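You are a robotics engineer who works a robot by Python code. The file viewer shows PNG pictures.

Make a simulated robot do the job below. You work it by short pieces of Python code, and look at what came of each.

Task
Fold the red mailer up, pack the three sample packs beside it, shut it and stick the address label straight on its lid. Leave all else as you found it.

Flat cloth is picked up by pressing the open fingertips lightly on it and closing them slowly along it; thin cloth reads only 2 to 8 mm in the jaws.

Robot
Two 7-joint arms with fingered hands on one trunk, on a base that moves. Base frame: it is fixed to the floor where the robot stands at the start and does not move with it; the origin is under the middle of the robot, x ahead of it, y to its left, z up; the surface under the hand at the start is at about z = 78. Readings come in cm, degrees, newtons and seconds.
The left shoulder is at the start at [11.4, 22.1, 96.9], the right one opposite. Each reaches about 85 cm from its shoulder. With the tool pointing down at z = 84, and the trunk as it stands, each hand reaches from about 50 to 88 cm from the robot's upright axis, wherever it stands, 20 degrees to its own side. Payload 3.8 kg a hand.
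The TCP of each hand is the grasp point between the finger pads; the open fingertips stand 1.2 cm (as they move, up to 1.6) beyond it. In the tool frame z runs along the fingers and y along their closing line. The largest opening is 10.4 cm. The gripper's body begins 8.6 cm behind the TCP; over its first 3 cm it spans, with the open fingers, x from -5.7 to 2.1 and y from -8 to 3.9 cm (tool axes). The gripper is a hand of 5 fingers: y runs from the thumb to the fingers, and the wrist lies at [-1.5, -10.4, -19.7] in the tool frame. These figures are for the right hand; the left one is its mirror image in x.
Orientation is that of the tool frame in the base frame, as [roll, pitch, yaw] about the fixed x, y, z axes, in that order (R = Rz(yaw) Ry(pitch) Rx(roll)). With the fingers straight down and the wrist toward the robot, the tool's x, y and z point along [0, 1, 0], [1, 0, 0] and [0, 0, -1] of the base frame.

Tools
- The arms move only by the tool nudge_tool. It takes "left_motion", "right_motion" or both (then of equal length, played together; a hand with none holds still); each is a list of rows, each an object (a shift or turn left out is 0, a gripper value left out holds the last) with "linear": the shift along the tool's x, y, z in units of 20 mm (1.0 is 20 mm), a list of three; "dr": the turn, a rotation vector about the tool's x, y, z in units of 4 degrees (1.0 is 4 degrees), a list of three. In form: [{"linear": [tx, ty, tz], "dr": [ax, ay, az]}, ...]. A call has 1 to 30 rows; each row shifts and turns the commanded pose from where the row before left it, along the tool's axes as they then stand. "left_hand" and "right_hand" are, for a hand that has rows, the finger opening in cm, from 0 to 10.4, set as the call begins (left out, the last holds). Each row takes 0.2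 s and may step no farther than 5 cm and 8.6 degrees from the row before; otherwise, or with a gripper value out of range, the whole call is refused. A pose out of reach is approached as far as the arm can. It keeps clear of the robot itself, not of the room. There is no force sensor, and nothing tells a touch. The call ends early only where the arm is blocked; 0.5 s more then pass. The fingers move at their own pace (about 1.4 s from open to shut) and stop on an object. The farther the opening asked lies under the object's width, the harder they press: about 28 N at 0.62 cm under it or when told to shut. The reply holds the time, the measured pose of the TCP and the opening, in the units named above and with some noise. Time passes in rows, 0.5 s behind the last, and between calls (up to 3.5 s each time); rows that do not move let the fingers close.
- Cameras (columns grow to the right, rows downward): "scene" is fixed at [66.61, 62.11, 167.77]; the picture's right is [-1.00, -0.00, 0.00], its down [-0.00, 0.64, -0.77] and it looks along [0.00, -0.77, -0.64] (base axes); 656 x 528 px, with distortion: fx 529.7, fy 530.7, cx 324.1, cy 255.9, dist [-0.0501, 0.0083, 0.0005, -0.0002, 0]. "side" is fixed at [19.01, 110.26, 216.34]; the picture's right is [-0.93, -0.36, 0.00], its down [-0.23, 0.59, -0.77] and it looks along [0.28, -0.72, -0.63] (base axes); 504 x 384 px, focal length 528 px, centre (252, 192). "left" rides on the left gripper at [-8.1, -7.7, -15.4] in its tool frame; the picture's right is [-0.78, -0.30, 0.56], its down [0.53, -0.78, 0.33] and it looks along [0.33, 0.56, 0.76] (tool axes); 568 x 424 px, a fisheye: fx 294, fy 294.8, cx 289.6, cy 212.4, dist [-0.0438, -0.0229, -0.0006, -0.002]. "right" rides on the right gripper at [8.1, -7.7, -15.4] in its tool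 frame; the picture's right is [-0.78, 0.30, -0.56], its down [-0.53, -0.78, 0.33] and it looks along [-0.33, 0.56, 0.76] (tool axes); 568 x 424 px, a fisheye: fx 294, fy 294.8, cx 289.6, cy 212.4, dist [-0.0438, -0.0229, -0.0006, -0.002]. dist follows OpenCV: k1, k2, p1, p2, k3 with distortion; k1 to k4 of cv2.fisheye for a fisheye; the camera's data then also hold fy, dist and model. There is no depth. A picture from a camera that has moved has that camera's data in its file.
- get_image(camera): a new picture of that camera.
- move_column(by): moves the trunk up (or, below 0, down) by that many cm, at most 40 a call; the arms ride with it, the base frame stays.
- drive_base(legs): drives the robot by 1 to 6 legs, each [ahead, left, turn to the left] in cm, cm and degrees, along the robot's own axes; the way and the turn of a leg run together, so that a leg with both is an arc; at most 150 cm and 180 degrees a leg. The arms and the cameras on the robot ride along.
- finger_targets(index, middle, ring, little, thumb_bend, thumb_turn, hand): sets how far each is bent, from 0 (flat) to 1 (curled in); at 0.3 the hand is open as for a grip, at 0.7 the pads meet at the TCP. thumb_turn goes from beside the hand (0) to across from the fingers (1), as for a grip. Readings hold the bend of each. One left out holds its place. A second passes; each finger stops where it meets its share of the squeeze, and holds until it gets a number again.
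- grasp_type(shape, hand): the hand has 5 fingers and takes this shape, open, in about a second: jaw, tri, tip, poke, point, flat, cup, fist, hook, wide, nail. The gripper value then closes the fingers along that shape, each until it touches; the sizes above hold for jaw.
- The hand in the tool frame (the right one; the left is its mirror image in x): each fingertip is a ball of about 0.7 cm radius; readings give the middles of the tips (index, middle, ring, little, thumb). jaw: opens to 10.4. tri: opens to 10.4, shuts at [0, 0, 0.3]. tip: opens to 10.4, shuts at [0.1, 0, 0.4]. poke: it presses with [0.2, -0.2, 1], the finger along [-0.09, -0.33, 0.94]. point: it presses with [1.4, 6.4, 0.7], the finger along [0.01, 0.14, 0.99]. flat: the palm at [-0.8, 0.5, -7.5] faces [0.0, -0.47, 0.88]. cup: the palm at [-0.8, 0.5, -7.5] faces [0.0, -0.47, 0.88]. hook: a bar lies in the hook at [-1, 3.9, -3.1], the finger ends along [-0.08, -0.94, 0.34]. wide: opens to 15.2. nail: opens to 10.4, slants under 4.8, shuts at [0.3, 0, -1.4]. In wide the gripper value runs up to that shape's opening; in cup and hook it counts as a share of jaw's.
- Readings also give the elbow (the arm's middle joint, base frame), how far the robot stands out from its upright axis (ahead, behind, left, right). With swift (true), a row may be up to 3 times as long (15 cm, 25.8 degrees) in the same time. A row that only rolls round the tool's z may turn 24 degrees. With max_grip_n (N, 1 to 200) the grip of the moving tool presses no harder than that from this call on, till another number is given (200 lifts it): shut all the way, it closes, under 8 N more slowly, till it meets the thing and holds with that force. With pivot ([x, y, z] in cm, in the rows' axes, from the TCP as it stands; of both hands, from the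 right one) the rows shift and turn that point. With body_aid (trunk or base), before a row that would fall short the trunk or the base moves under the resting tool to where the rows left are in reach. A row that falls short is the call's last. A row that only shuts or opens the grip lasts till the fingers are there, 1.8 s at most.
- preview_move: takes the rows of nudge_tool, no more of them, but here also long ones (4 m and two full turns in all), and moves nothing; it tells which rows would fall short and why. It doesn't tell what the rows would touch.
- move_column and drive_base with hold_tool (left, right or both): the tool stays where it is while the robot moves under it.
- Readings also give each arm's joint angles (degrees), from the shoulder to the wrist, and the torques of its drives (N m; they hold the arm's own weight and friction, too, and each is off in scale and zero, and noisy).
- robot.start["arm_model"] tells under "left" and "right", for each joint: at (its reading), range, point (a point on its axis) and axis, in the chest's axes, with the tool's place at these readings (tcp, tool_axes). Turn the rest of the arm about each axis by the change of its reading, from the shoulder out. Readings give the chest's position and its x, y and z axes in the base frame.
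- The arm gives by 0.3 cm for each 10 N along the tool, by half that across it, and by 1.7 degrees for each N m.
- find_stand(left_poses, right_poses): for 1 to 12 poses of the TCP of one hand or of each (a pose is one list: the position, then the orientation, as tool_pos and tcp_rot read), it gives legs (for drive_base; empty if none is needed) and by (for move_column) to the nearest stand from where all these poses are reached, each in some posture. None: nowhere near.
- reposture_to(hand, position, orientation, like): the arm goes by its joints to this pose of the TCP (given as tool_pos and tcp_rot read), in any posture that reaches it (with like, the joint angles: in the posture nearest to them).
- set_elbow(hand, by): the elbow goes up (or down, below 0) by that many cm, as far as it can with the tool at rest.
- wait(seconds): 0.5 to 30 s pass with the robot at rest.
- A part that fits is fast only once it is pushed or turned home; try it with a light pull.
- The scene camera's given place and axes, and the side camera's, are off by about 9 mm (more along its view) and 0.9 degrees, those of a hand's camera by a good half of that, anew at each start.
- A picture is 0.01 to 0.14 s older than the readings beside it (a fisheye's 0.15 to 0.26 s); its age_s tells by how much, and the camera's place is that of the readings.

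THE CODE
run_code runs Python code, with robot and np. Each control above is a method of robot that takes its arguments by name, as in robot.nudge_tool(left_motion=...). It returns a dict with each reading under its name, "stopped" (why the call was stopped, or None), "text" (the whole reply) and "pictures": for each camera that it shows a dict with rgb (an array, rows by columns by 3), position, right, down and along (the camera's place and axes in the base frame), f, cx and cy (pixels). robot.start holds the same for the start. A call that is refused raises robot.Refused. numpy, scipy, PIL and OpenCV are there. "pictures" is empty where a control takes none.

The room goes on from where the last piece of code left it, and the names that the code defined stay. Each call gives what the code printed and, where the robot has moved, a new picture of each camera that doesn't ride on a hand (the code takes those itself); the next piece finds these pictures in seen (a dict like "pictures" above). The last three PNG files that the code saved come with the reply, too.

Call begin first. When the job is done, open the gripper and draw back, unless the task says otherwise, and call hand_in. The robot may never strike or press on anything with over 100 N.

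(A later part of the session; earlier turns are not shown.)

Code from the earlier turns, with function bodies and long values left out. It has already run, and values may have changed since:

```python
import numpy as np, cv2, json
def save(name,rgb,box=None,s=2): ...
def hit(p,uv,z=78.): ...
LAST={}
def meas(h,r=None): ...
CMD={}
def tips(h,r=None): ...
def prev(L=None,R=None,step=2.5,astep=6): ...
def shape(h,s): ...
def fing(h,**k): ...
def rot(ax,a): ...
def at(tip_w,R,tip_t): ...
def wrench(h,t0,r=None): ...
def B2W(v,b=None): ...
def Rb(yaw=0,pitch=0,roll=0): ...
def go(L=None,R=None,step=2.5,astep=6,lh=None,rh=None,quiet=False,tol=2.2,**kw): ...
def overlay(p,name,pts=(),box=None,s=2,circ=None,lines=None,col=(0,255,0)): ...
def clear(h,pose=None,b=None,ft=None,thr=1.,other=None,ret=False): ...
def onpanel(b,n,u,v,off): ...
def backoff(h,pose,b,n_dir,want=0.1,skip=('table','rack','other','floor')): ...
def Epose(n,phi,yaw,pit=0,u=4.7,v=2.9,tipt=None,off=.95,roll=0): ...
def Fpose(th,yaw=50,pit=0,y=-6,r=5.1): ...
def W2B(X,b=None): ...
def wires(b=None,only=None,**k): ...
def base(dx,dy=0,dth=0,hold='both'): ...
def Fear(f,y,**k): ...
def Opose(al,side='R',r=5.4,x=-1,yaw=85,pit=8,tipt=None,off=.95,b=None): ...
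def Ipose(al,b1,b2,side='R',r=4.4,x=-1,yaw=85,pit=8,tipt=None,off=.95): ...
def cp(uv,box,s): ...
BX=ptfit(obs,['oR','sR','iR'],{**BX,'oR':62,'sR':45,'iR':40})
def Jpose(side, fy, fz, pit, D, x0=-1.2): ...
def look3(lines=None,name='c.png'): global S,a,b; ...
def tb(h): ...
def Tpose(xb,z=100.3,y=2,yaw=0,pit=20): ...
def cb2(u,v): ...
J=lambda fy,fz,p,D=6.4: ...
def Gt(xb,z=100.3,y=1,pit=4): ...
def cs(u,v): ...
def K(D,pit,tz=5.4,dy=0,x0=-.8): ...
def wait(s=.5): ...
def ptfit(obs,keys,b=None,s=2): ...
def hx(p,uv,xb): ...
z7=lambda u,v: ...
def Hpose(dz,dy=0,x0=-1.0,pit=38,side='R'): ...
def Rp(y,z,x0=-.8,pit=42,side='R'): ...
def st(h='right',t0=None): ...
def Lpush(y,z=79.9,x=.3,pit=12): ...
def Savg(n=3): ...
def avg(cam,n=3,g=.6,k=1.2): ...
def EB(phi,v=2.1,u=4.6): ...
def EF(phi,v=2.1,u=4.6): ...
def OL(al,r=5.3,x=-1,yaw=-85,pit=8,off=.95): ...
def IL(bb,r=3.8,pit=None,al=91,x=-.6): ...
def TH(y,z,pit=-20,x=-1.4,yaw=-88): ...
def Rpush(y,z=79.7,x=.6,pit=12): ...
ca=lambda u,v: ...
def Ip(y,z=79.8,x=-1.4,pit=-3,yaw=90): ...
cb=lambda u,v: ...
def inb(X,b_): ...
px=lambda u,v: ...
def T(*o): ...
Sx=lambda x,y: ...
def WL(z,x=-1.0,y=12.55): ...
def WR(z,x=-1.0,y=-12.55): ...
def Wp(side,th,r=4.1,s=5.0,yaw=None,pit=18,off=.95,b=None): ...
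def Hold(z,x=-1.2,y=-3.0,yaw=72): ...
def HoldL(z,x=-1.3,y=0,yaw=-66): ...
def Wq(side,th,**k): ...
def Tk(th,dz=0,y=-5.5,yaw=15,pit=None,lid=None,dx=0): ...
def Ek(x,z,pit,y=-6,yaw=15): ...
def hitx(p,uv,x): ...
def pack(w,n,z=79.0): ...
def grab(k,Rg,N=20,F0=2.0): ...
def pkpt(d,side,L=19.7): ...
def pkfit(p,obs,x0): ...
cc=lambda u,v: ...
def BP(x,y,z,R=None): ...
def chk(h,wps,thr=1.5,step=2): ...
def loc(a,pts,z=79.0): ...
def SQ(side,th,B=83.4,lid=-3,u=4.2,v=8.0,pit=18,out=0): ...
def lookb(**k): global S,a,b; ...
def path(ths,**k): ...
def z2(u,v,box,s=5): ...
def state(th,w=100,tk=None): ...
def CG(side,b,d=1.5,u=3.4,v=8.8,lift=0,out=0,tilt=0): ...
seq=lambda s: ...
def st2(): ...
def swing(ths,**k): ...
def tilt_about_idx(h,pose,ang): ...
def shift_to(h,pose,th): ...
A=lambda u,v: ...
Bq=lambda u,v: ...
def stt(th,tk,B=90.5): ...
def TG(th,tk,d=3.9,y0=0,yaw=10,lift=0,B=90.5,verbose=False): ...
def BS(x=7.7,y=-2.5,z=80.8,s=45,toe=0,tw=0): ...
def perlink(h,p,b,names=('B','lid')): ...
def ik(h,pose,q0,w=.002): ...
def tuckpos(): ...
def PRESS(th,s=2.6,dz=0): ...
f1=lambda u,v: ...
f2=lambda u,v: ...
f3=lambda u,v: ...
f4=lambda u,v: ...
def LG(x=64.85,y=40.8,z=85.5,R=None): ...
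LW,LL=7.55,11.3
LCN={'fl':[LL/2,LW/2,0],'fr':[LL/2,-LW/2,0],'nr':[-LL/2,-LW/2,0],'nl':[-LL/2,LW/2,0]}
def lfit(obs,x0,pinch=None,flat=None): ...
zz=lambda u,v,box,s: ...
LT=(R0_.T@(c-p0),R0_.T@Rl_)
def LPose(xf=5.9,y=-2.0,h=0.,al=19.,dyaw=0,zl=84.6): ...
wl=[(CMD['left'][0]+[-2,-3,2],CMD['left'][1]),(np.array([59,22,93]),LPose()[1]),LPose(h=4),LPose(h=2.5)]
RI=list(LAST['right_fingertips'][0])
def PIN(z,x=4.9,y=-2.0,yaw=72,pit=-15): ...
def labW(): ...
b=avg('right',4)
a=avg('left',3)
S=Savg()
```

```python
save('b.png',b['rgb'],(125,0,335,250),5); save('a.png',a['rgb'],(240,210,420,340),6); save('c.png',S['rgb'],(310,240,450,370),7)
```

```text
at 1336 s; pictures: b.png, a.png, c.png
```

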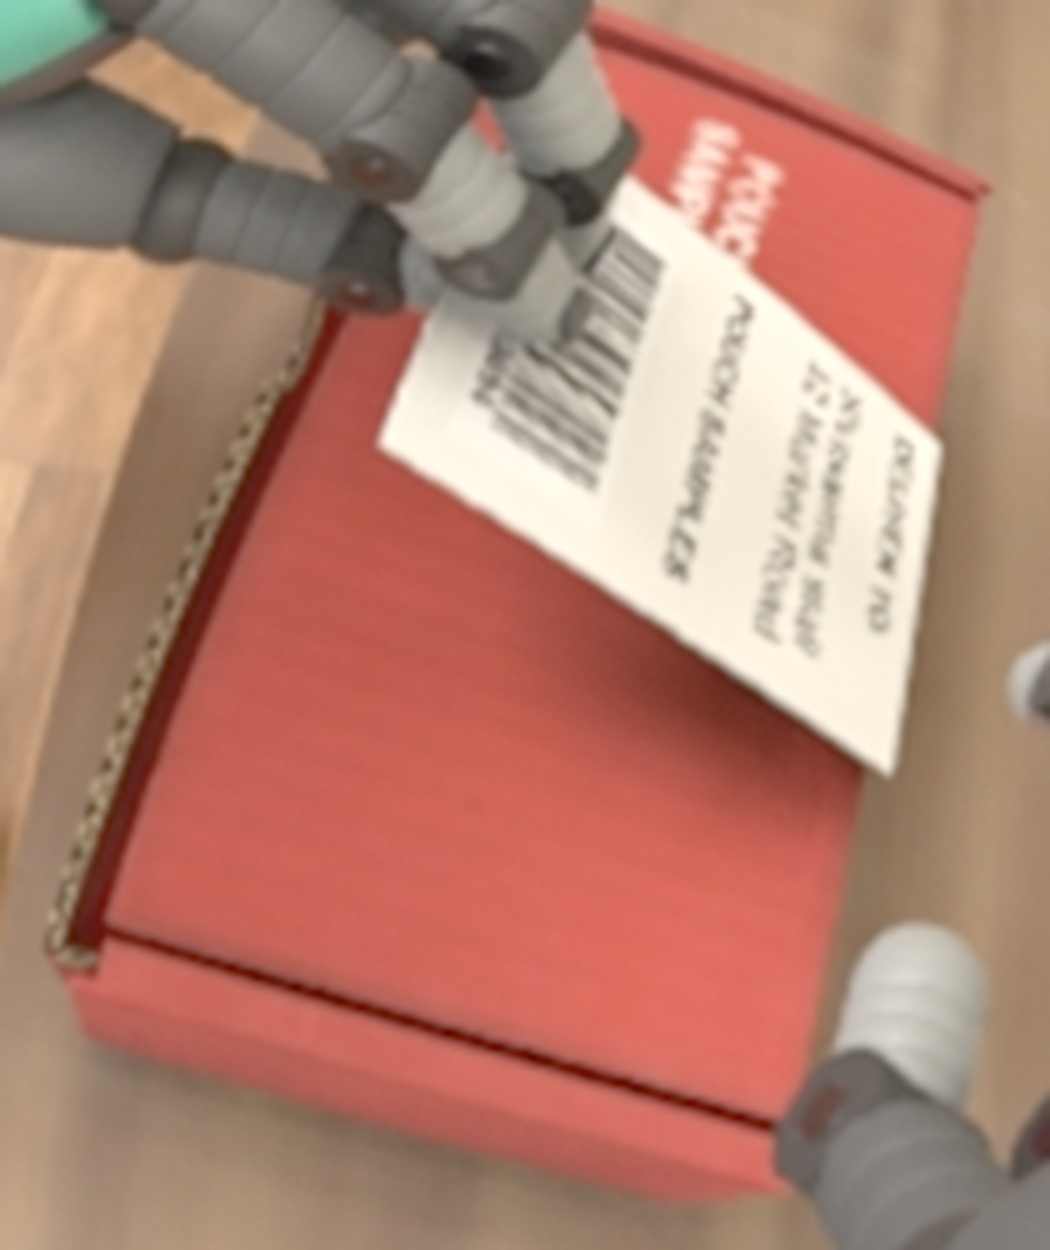

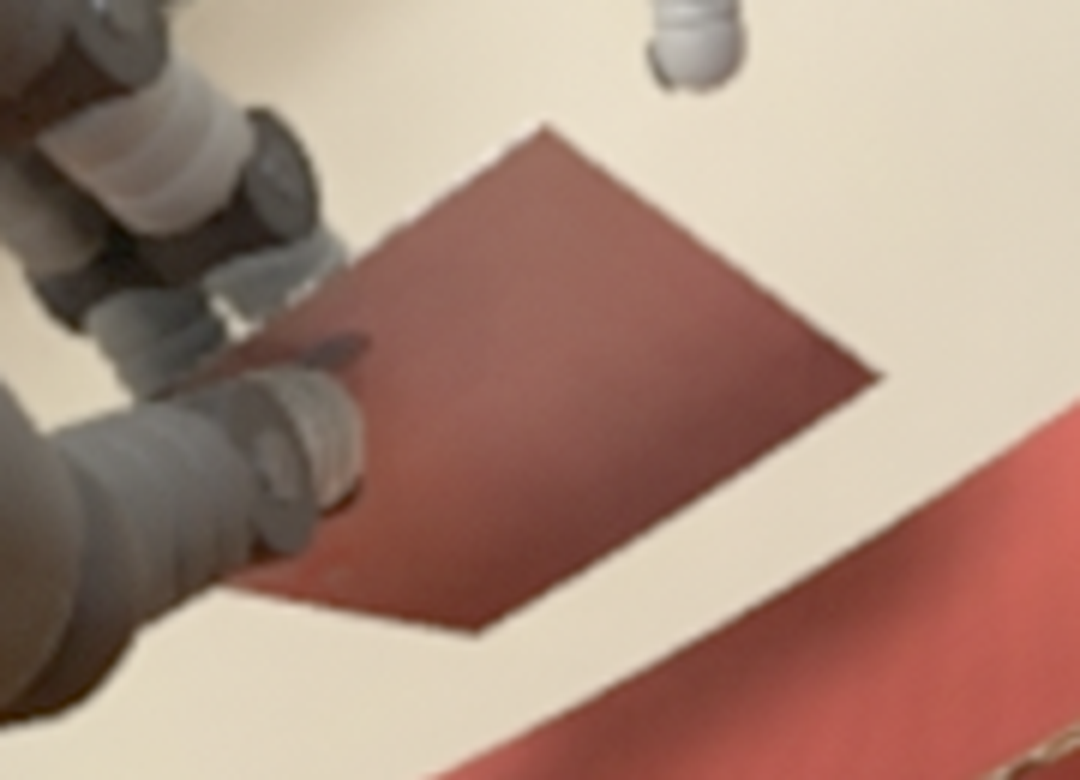

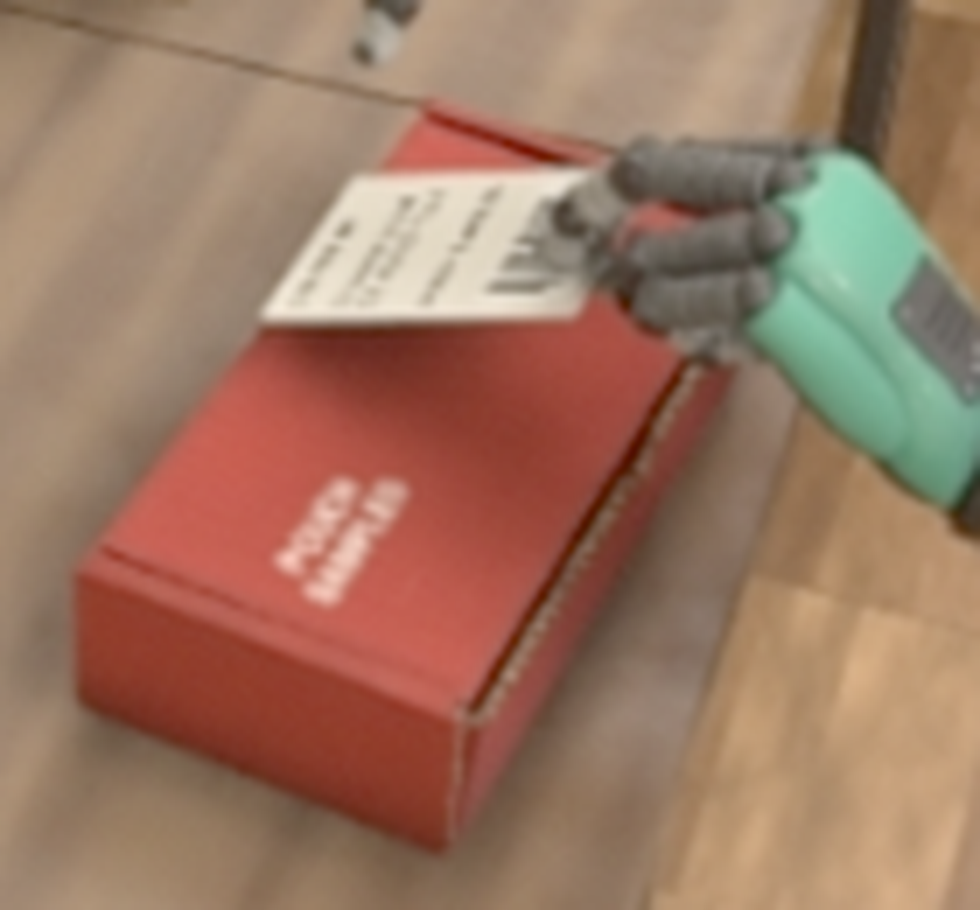

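```python
zb=lambda u,v:zz(u,v,(125,0),5); za=lambda u,v:zz(u,v,(240,210),6); zs=lambda u,v:zz(u,v,(310,240),7)
def edges(b,zb,front,back,right,left):
    Fp=np.array([hit(b,zb(*q),84.3) for q in front]); Bp=np.array([hit(b,zb(*q),84.55) for q in back])
    Rp=np.array([hit(b,zb(*q),z) for q,z in zip(right,(84.3,84.55))]); Lp=np.array([hit(b,zb(*q),z) for q,z in zip(left,(84.35,84.55))])
    for n,P in (('front',Fp),('back',Bp),('right',Rp),('left',Lp)): print(n,[W2B(q)[:2].round(2).tolist() for q in P])
    return Fp,Bp,Rp,Lp
E=edges(b,zb,[(106,925),(165,735),(232,550),(300,400)],[(978,205),(950,370),(861,775),(838,920),(812,1040)],[(108,925),(775,1120)],[(600,52),(975,202)])
print('scene'); E2=edges(S,zs,[(467,700),(560,545),(660,385)],[(105,545),(180,437),(255,335),(425,115)],[(570,168),(425,115)],[(440,680),(108,545)])
X=tips('left'); pin=(X[0]+X[1])/4+X[4]/2; p0,R0_=meas('left')
oa=[(a,n,za(*uv),1) for n,uv in [('nr',(546,122)),('fr',(888,375)),('fl',(479,635))]]
ob=[(b,n,zb(*uv),1) for n,uv in [('nr',(377,447)),('fr',(892,778)),('fl',(944,446))]]
os_=[(S,n,zs(*uv),1) for n,uv in [('fl',(260,322)),('fr',(354,175)),('nl',(579,316))]]
for o in (oa,ob,os_,oa+ob+os_):
    c,Rl_=lfit(o,np.r_[62,-3.8,88.7,0,.35,-.1],pinch=pin); print('  box',[W2B(c+Rl_@np.array(LCN[n])).round(2).tolist() for n in LCN],'pinch in label',(Rl_.T@(pin-c)).round(2))
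```

```text
front [[-6.82, -11.38], [-6.83, -8.01], [-6.85, -4.36], [-6.77, -0.91]]
back [[6.12, 11.96], [6.14, 5.97], [5.77, -4.69], [5.84, -7.66], [5.75, -10.01]]
right [[-6.79, -11.37], [5.31, -11.61]]
left [[-4.16, 11.67], [6.02, 12.02]]
scene
front [[-6.22, 12.09], [-6.33, 4.9], [-6.57, -3.27]]
back [[6.22, 11.6], [6.24, 6.28], [6.14, 0.87], [5.64, -12.12]]
right [[0.09, -12.07], [5.64, -12.12]]
left [[-5.2, 11.77], [6.14, 11.55]]
[61.55 -3.87 88.74] rpy [-1.3 22.7 -6.3] [ 0.   0.1  0.4 -0.3 -0.4  0.3 -0.1]
  box [[5.09, 1.88, 86.48], [5.14, -5.67, 86.63], [-5.28, -5.65, 91.0], [-5.33, 1.9, 90.85]] pinch in label [-4.29  0.21 -0.  ]
[61.85 -3.73 88.66] rpy [-0.8 22.2 -6.2] [-0.1  0.1 -0.  -0.4  0.   0.3 -0. ]
  box [[5.4, 2.07, 86.48], [5.44, -5.48, 86.58], [-5.02, -5.48, 90.85], [-5.06, 2.07, 90.75]] pinch in label [-4.58  0.03 -0.  ]
[61.98 -4.16 88.58] rpy [-2.1 22.6 -4.7] [ 0.6 -0.3 -0.4  0.2 -0.2  0.2 -0. ]
  box [[5.43, 1.78, 86.29], [5.73, -5.76, 86.54], [-4.71, -6.03, 90.88], [-5.01, 1.51, 90.63]] pinch in label [-4.76  0.57 -0.  ]
[61.79 -3.82 88.72] rpy [-1.9 22.3 -6.1] [ 0.5  1.1 -0.7 -0.7 -0.3  0.4 -0.4  0.4  0.2  0.1 -1.   0.8  0.8 -0.2  0.6  0.5 -0.3  1.2 -1.1]
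  box [[5.31, 1.97, 86.45], [5.41, -5.58, 86.69], [-5.04, -5.59, 90.98], [-5.15, 1.96, 90.74]] pinch in label [-4.51  0.15 -0.04]
at 1336 s; pictures: none, as the robot has not moved
```

```python
cw=B2W([-.37-.25,.1,0]); BX.update(x=round(cw[0],2),y=round(cw[1],2),yaw=-7.1); print(BX['x'],BX['y'])
ey=rot('z',BX['yaw'])@np.array([0,1.,0]); ex=rot('z',BX['yaw'])@np.array([1.,0,0])
c,Rl_=lfit(oa+ob+ob,np.r_[62,-3.8,88.7,0,.35,-.1],pinch=pin); LT=(R0_.T@(c-p0),R0_.T@Rl_)
print(clear('left',LPose(al=21),thr=2))
go(L=LPose(h=.7,al=21),R=PIN(89,y=-5),step=.5,astep=1.5); wait(.4)
b=avg('right',4); a=avg('left',3); S=Savg()
overlay(b,'b.png',[],(125,0,365,270),4,lines=wires(BX,only=['lid'])+[labW()]); overlay(a,'a.png',[],(200,180,460,380),4,lines=wires(BX,only=['lid'])+[labW()])
overlay(S,'c.png',[],(310,240,450,370),7,lines=wires(BX,only=['lid'])+[labW()])
```

```text
61.24 -1.84
[61.79 -3.81 88.72] rpy [-1.8 22.3 -6.2] [ 0.3  1.4 -0.8 -0.6 -0.5  0.3 -0.4  0.2  0.2  0.  -0.8  0.7 -0.4  0.2  0.2  0.  -0.8  0.7 -1.1]
{'F': (1.5, 'th2'), 'lid': (1.6, 'th2'), 'tuck': (1.6, 'th2')}
left [57.14 -3.16 88.85]  err [-0.02  0.05 -0.14] ang 0.2 gap 0.0 q [87.6, 26.6, -89.2, 119.6, -41.0, -83.6, 85.2]
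right [ 62.49 -17.03  89.1 ]  err [ 0.07 -0.1   0.03] ang 0.3 gap 5.03 q [109.5, 32.6, -60.0, 65.3, 89.1, -97.6, -34.7]
at 1339 s; pictures: scene, side, b.png, a.png, c.png
```

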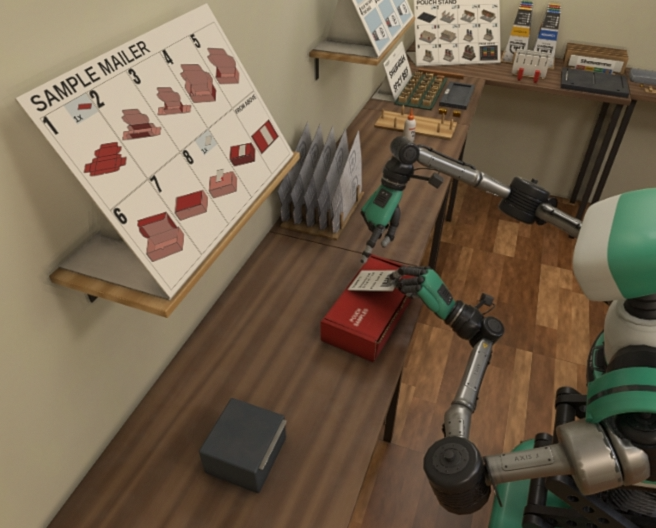

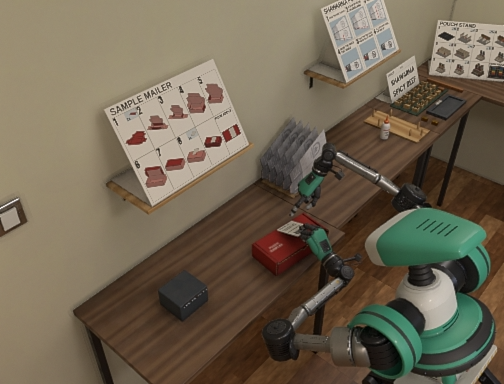

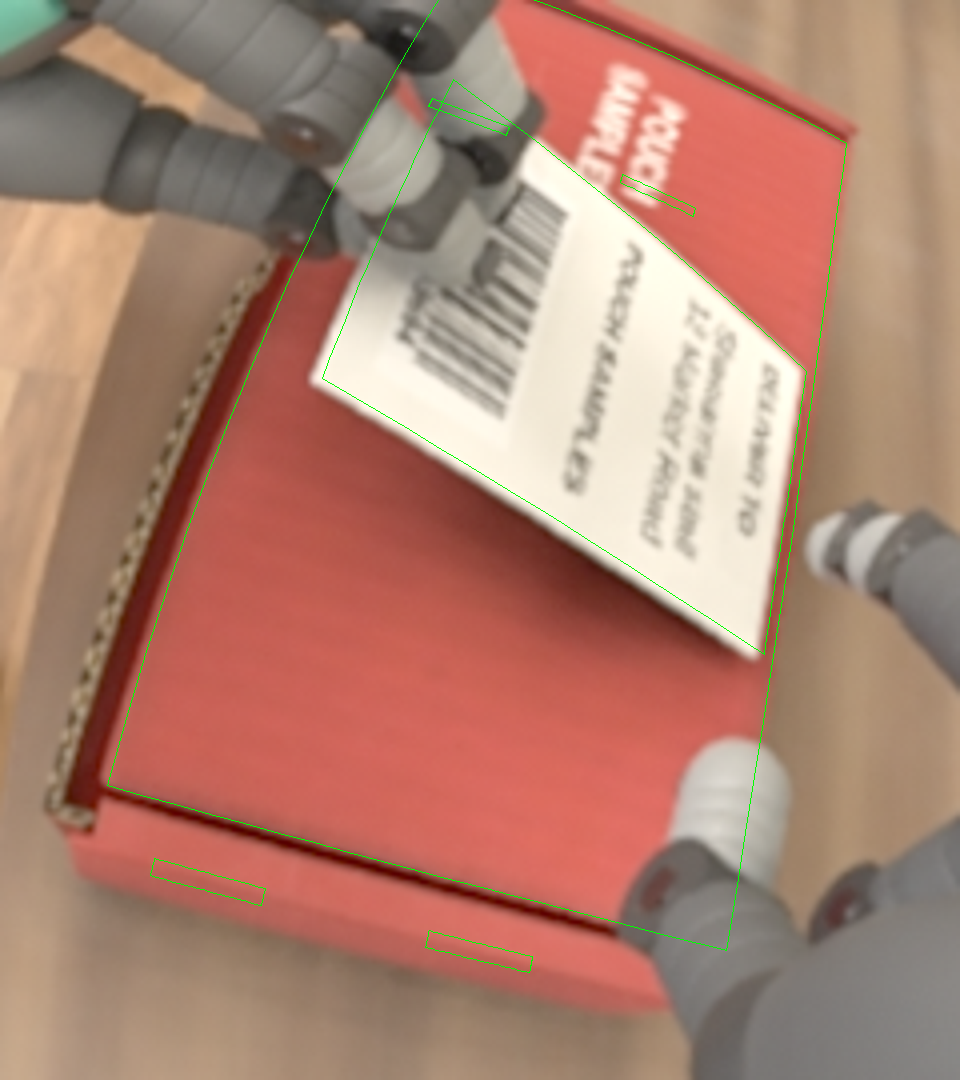

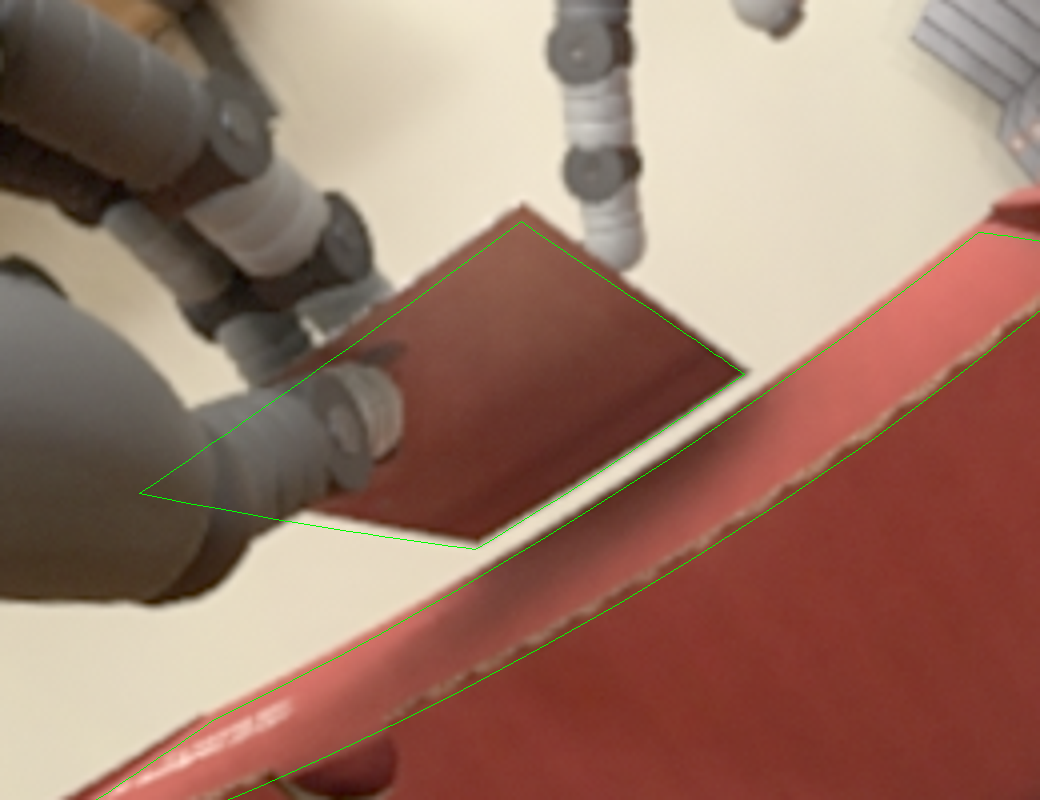

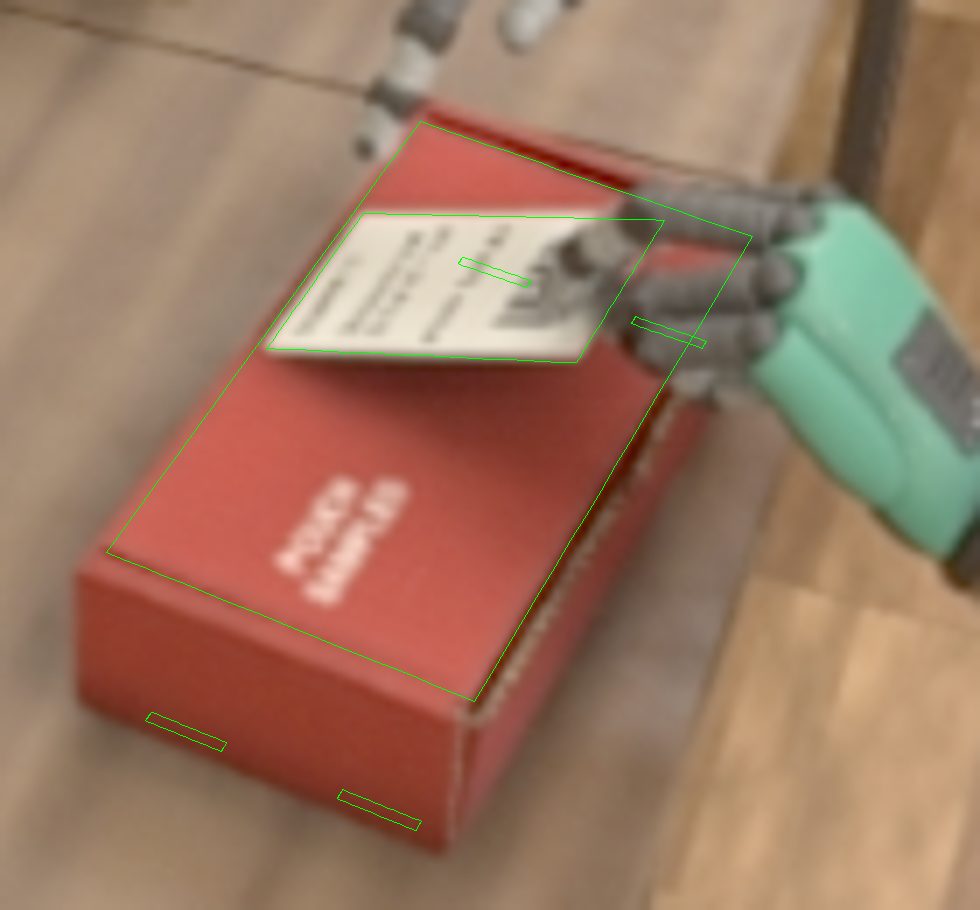

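```python
go(L=LPose(xf=5.97,h=0.0,al=21),R=PIN(87.0,x=4.75,y=-2.0),step=.4,astep=1.5); wait(.4)
TR=np.array(LAST['right_joint torques'])
b=avg('right',4); a=avg('left',3); S=Savg()
overlay(b,'b.png',tips('right'),(125,20,385,290),4,lines=wires(BX,only=['lid'])+[labW()]); overlay(a,'a.png',[],(200,180,460,380),4,lines=[labW()])
overlay(S,'c.png',[],(310,240,450,370),7)
print(tb('right')[0])
```

```text
left [57.12 -3.16 88.25]  err [-0.11  0.06 -0.04] ang 0.1 gap 0.0 q [86.9, 26.4, -90.3, 118.4, -42.1, -83.5, 86.6]
right [ 62.46 -14.01  87.12]  err [-0.18 -0.07  0.05] ang 0.3 gap 5.03 q [106.8, 30.6, -60.7, 67.3, 87.7, -94.6, -32.0]
[ 4.53 -2.1  87.07]
at 1342 s; pictures: scene, side, b.png, a.png, c.png
```

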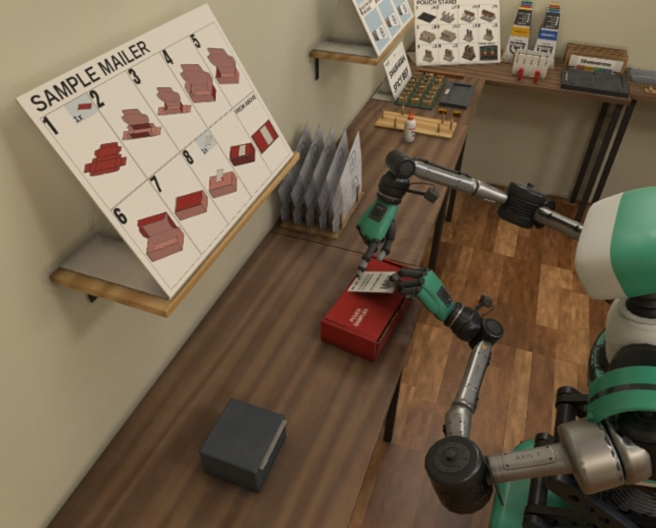

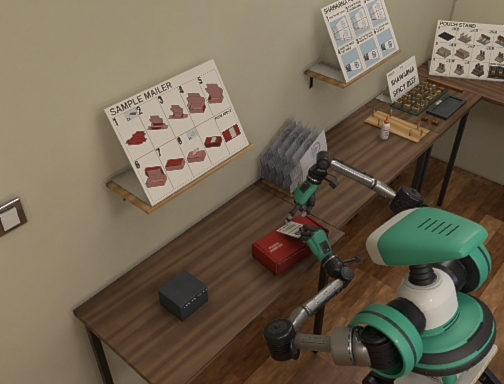

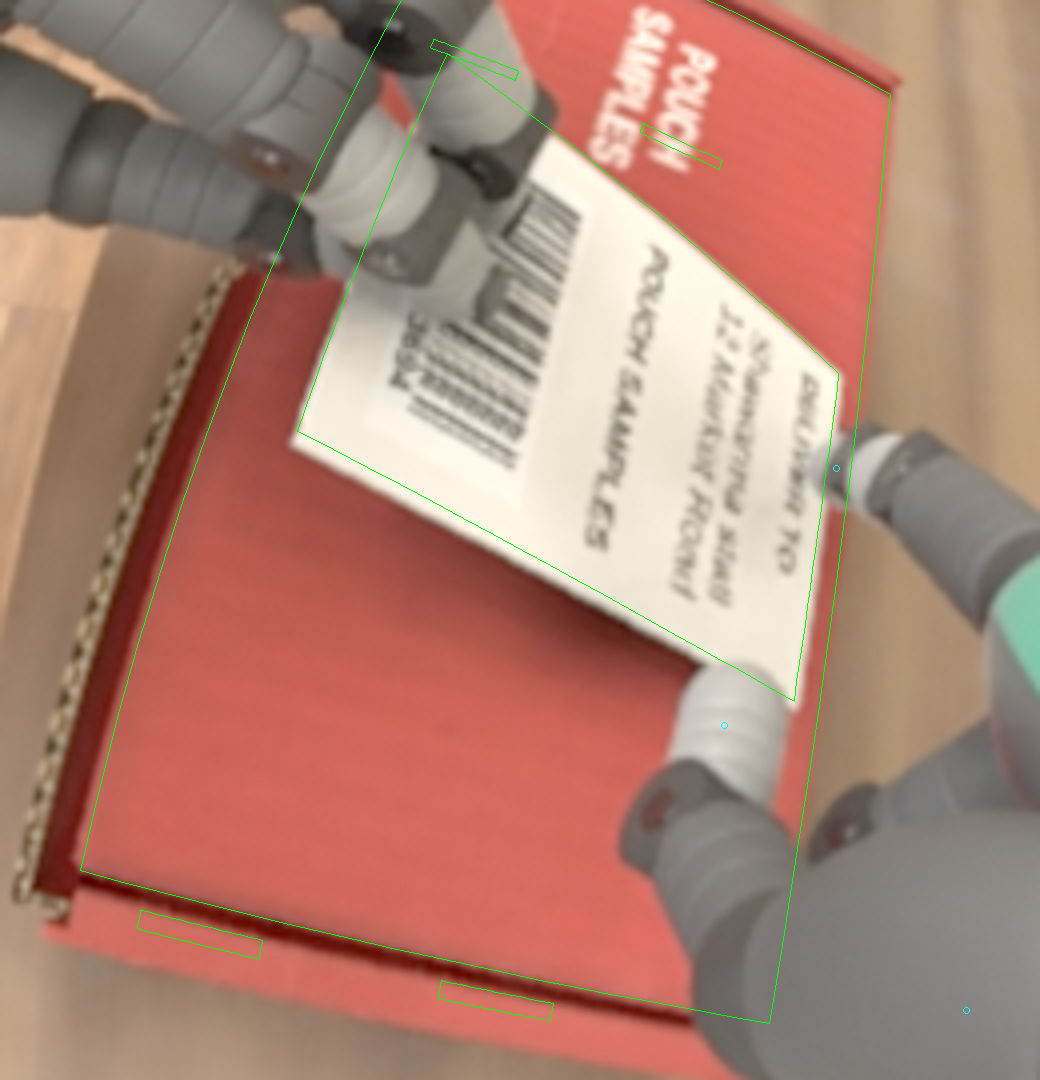

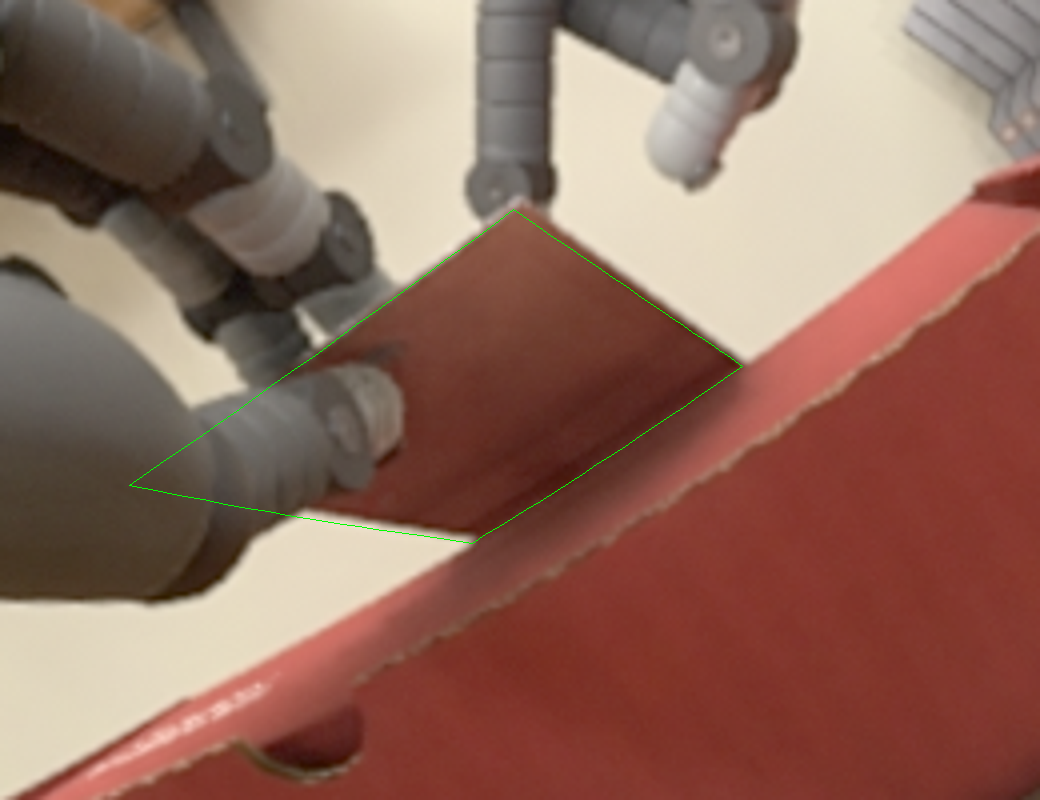

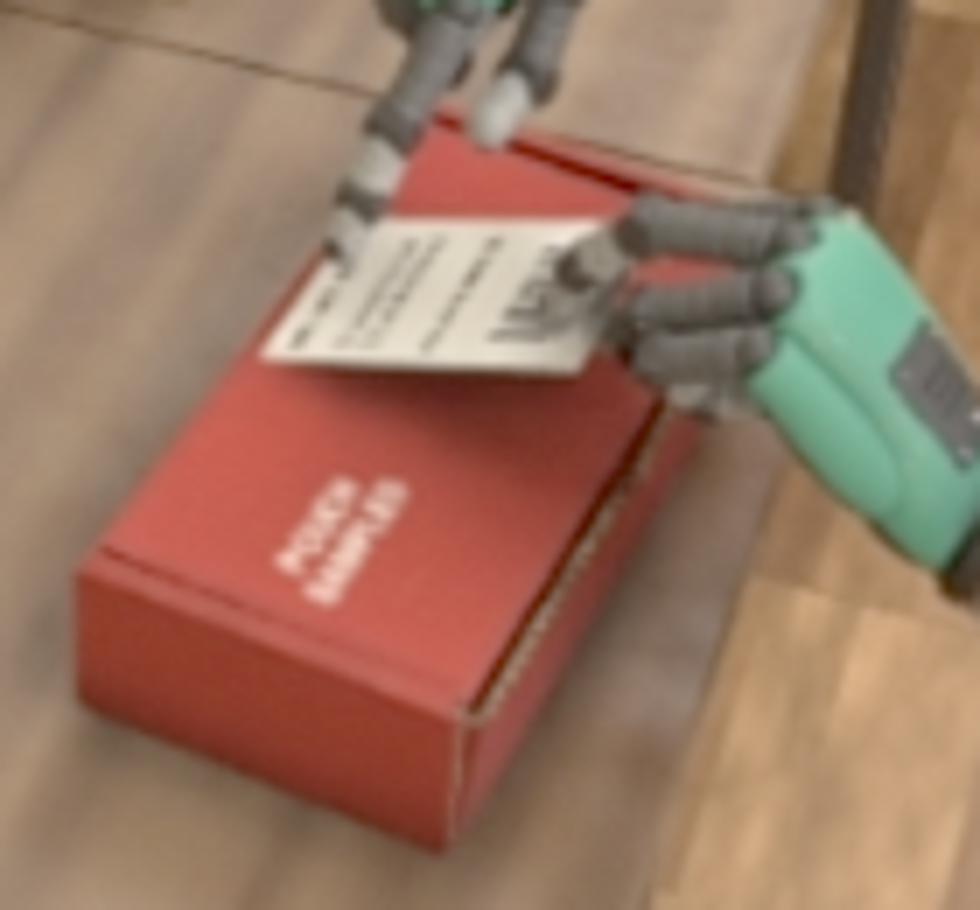

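```python
print(clear('left',LPose(al=17.5),thr=2))
go(L=LPose(xf=5.93,h=0.0,al=17.5),R=PIN(86.3,x=5.25,y=-2.0),step=.3,astep=1); wait(.3)
TR=np.array(LAST['right_joint torques']); f0=np.array(LAST['right_fingertips'][0])
for z in (85.95,85.8,85.65,85.5):
    go(R=PIN(z,x=5.25,y=-2.0),step=.2,quiet=True); print(z,tb('right')[0].round(2),wrench('right',TR).round(1),(np.array(LAST['right_fingertips'][0])-f0).round(2))
b=avg('right',3); a=avg('left',3); S=Savg()
overlay(b,'b.png',[],(125,20,385,290),4); overlay(a,'a.png',[],(200,180,460,380),4,lines=[labW()])
overlay(S,'c.png',[],(310,240,450,370),7)
```

```text
{'F': (0.8, 'th2'), 'lid': (0.8, 'th2'), 'tuck': (0.8, 'th2')}
left [56.88 -3.24 87.65]  err [-0.11 -0.05 -0.04] ang 0.3 gap 0.0 q [85.8, 26.6, -92.4, 117.1, -47.7, -83.5, 89.1]
right [ 63.16 -14.03  86.31]  err [ 0.02 -0.02 -0.06] ang 0.4 gap 5.03 q [106.3, 30.0, -60.9, 65.9, 87.2, -94.0, -33.1]
85.95 [ 5.29 -1.97 86.01] [-0.7  0.4  0.7] [0. 0. 0.]
85.8 [ 5.28 -2.13 85.85] [0.9 0.3 0.4] [0. 0. 0.]
85.65 [ 5.31 -2.1  85.74] [1.1 0.6 0.2] [0. 0. 0.]
85.5 [ 5.34 -2.12 85.7 ] [-1.1 -0.1  1. ] [0. 0. 0.]
at 1346 s; pictures: scene, side, b.png, a.png, c.png
```

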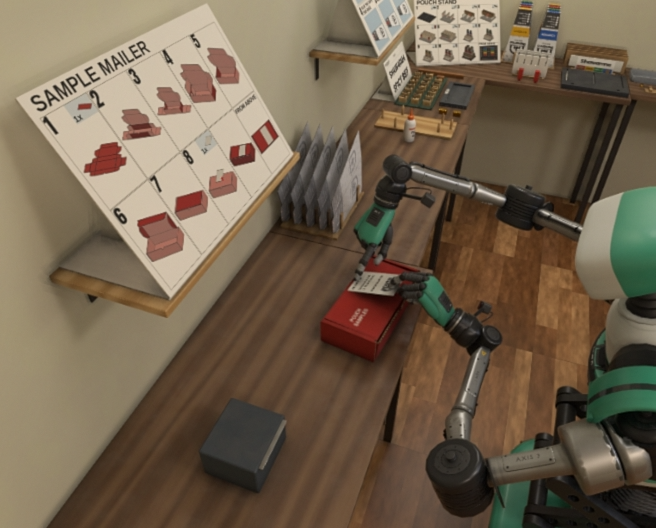

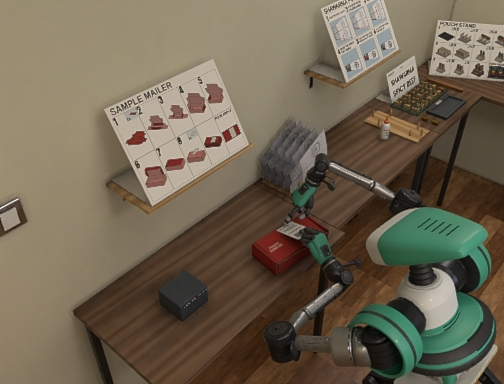

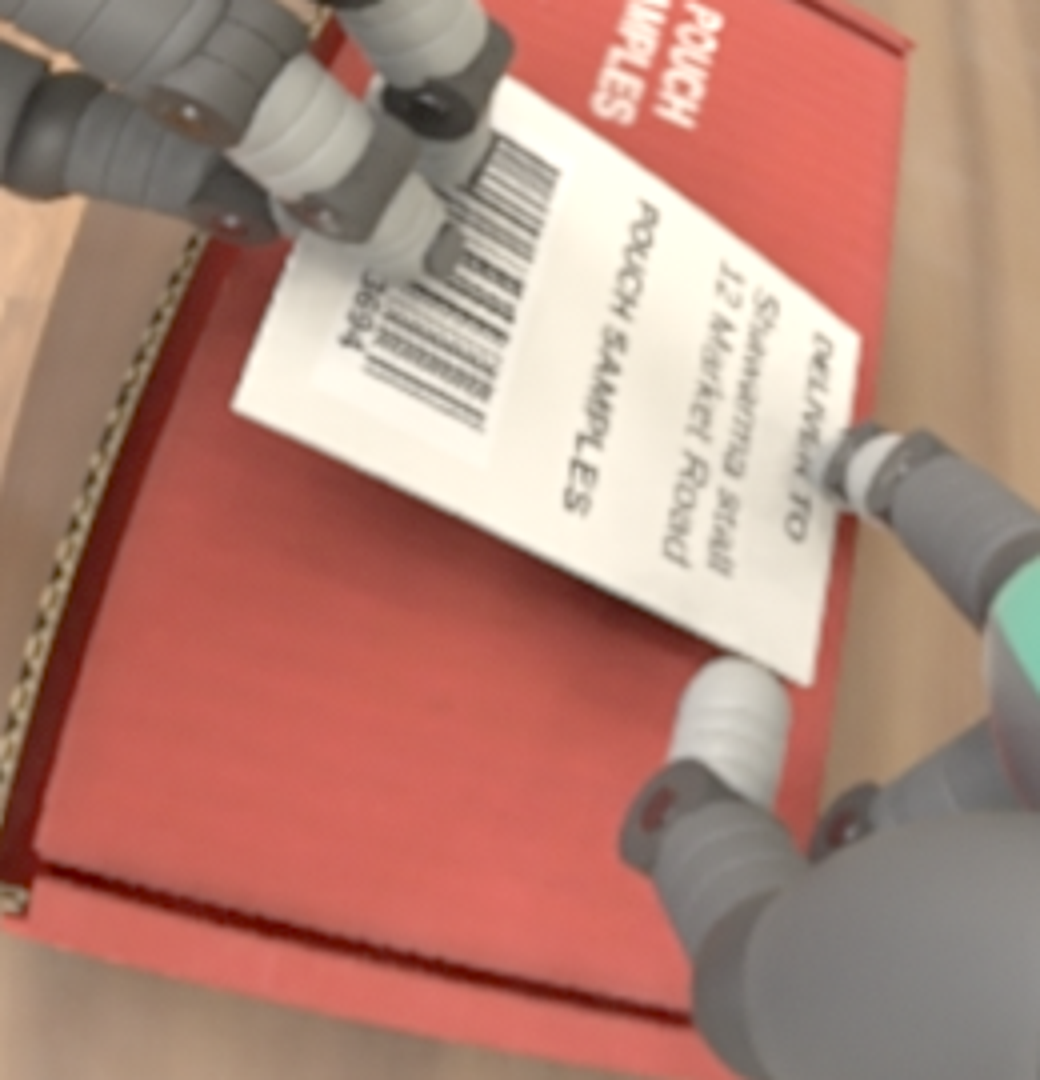

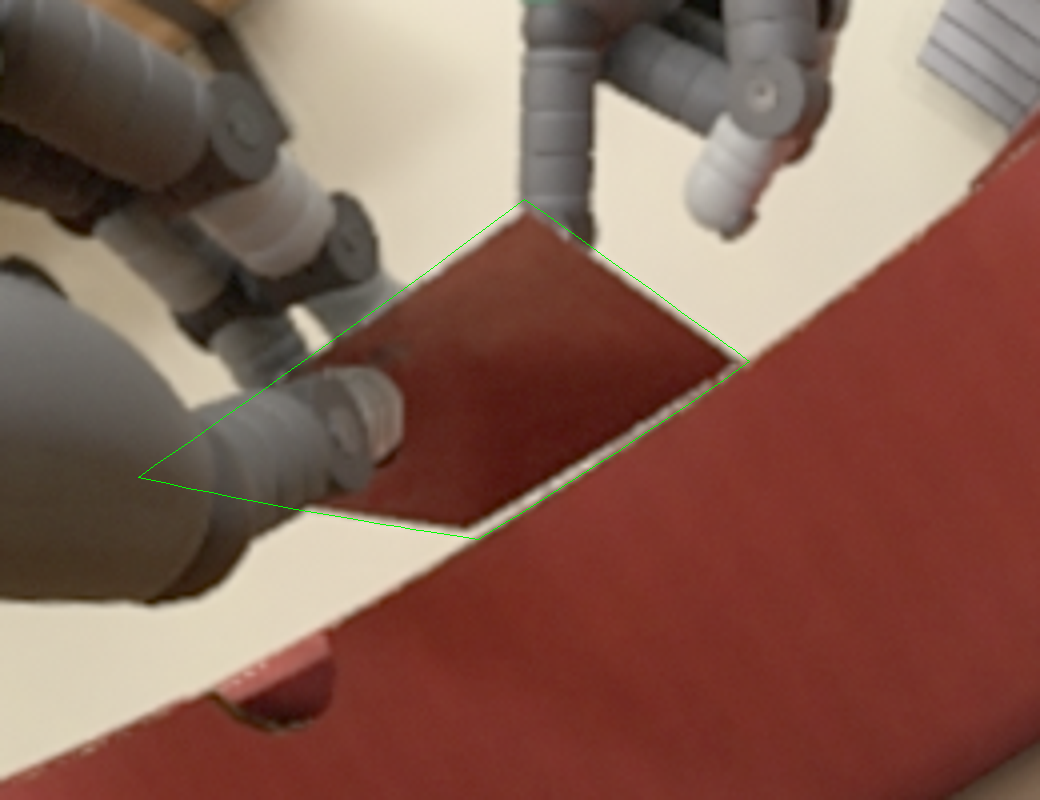

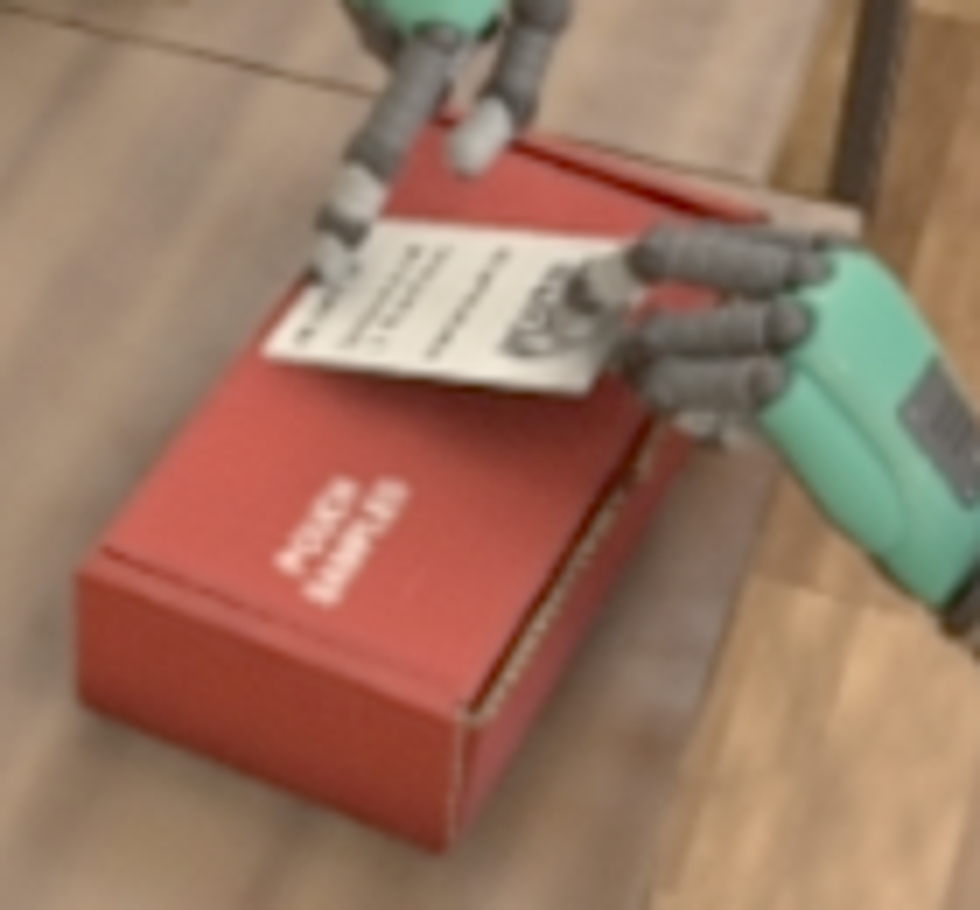

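```python
go(R=PIN(85.35,x=5.25,y=-2.0),step=.2,quiet=True); print(tb('right')[0].round(2),wrench('right',TR).round(1),(np.array(LAST['right_fingertips'][0])-f0).round(2))
print(LAST['left_bend'])
fing('left',index=.58,middle=.58); wait(.5)
print(np.array(LAST['left_fingertips']).round(2).tolist(),LAST['left_bend'],tb('left').round(2)[[0,1,4]].tolist()); print(tb('right')[0].round(2),wrench('right',TR).round(1))
b=avg('right',3); a=avg('left',3); S=Savg()
overlay(b,'b.png',[],(125,20,385,290),4); overlay(a,'a.png',[],(200,180,460,380),4)
overlay(S,'c.png',[],(310,240,450,370),7)
```

```text
[ 5.36 -2.12 85.39] [-0.4 -0.1  0.6] [0. 0. 0.]
[0.7, 0.71, 1.0, 1.0, 0.7, 1.0]
[[-0.58, 1.97, 0.36], [1.16, 1.89, 0.43], [2.49, -0.44, -6.51], [3.63, -0.47, -6.95], [0.03, -0.66, 0.29]] [0.6, 0.61, 1.0, 1.0, 0.71, 1.0] [[-3.3, -2.71, 89.41], [-3.18, -0.97, 89.46], [-4.06, -1.85, 86.96]]
[ 5.32 -2.09 85.31] [0.7 0.  0.5]
at 1348 s; pictures: scene, side, b.png, a.png, c.png
```

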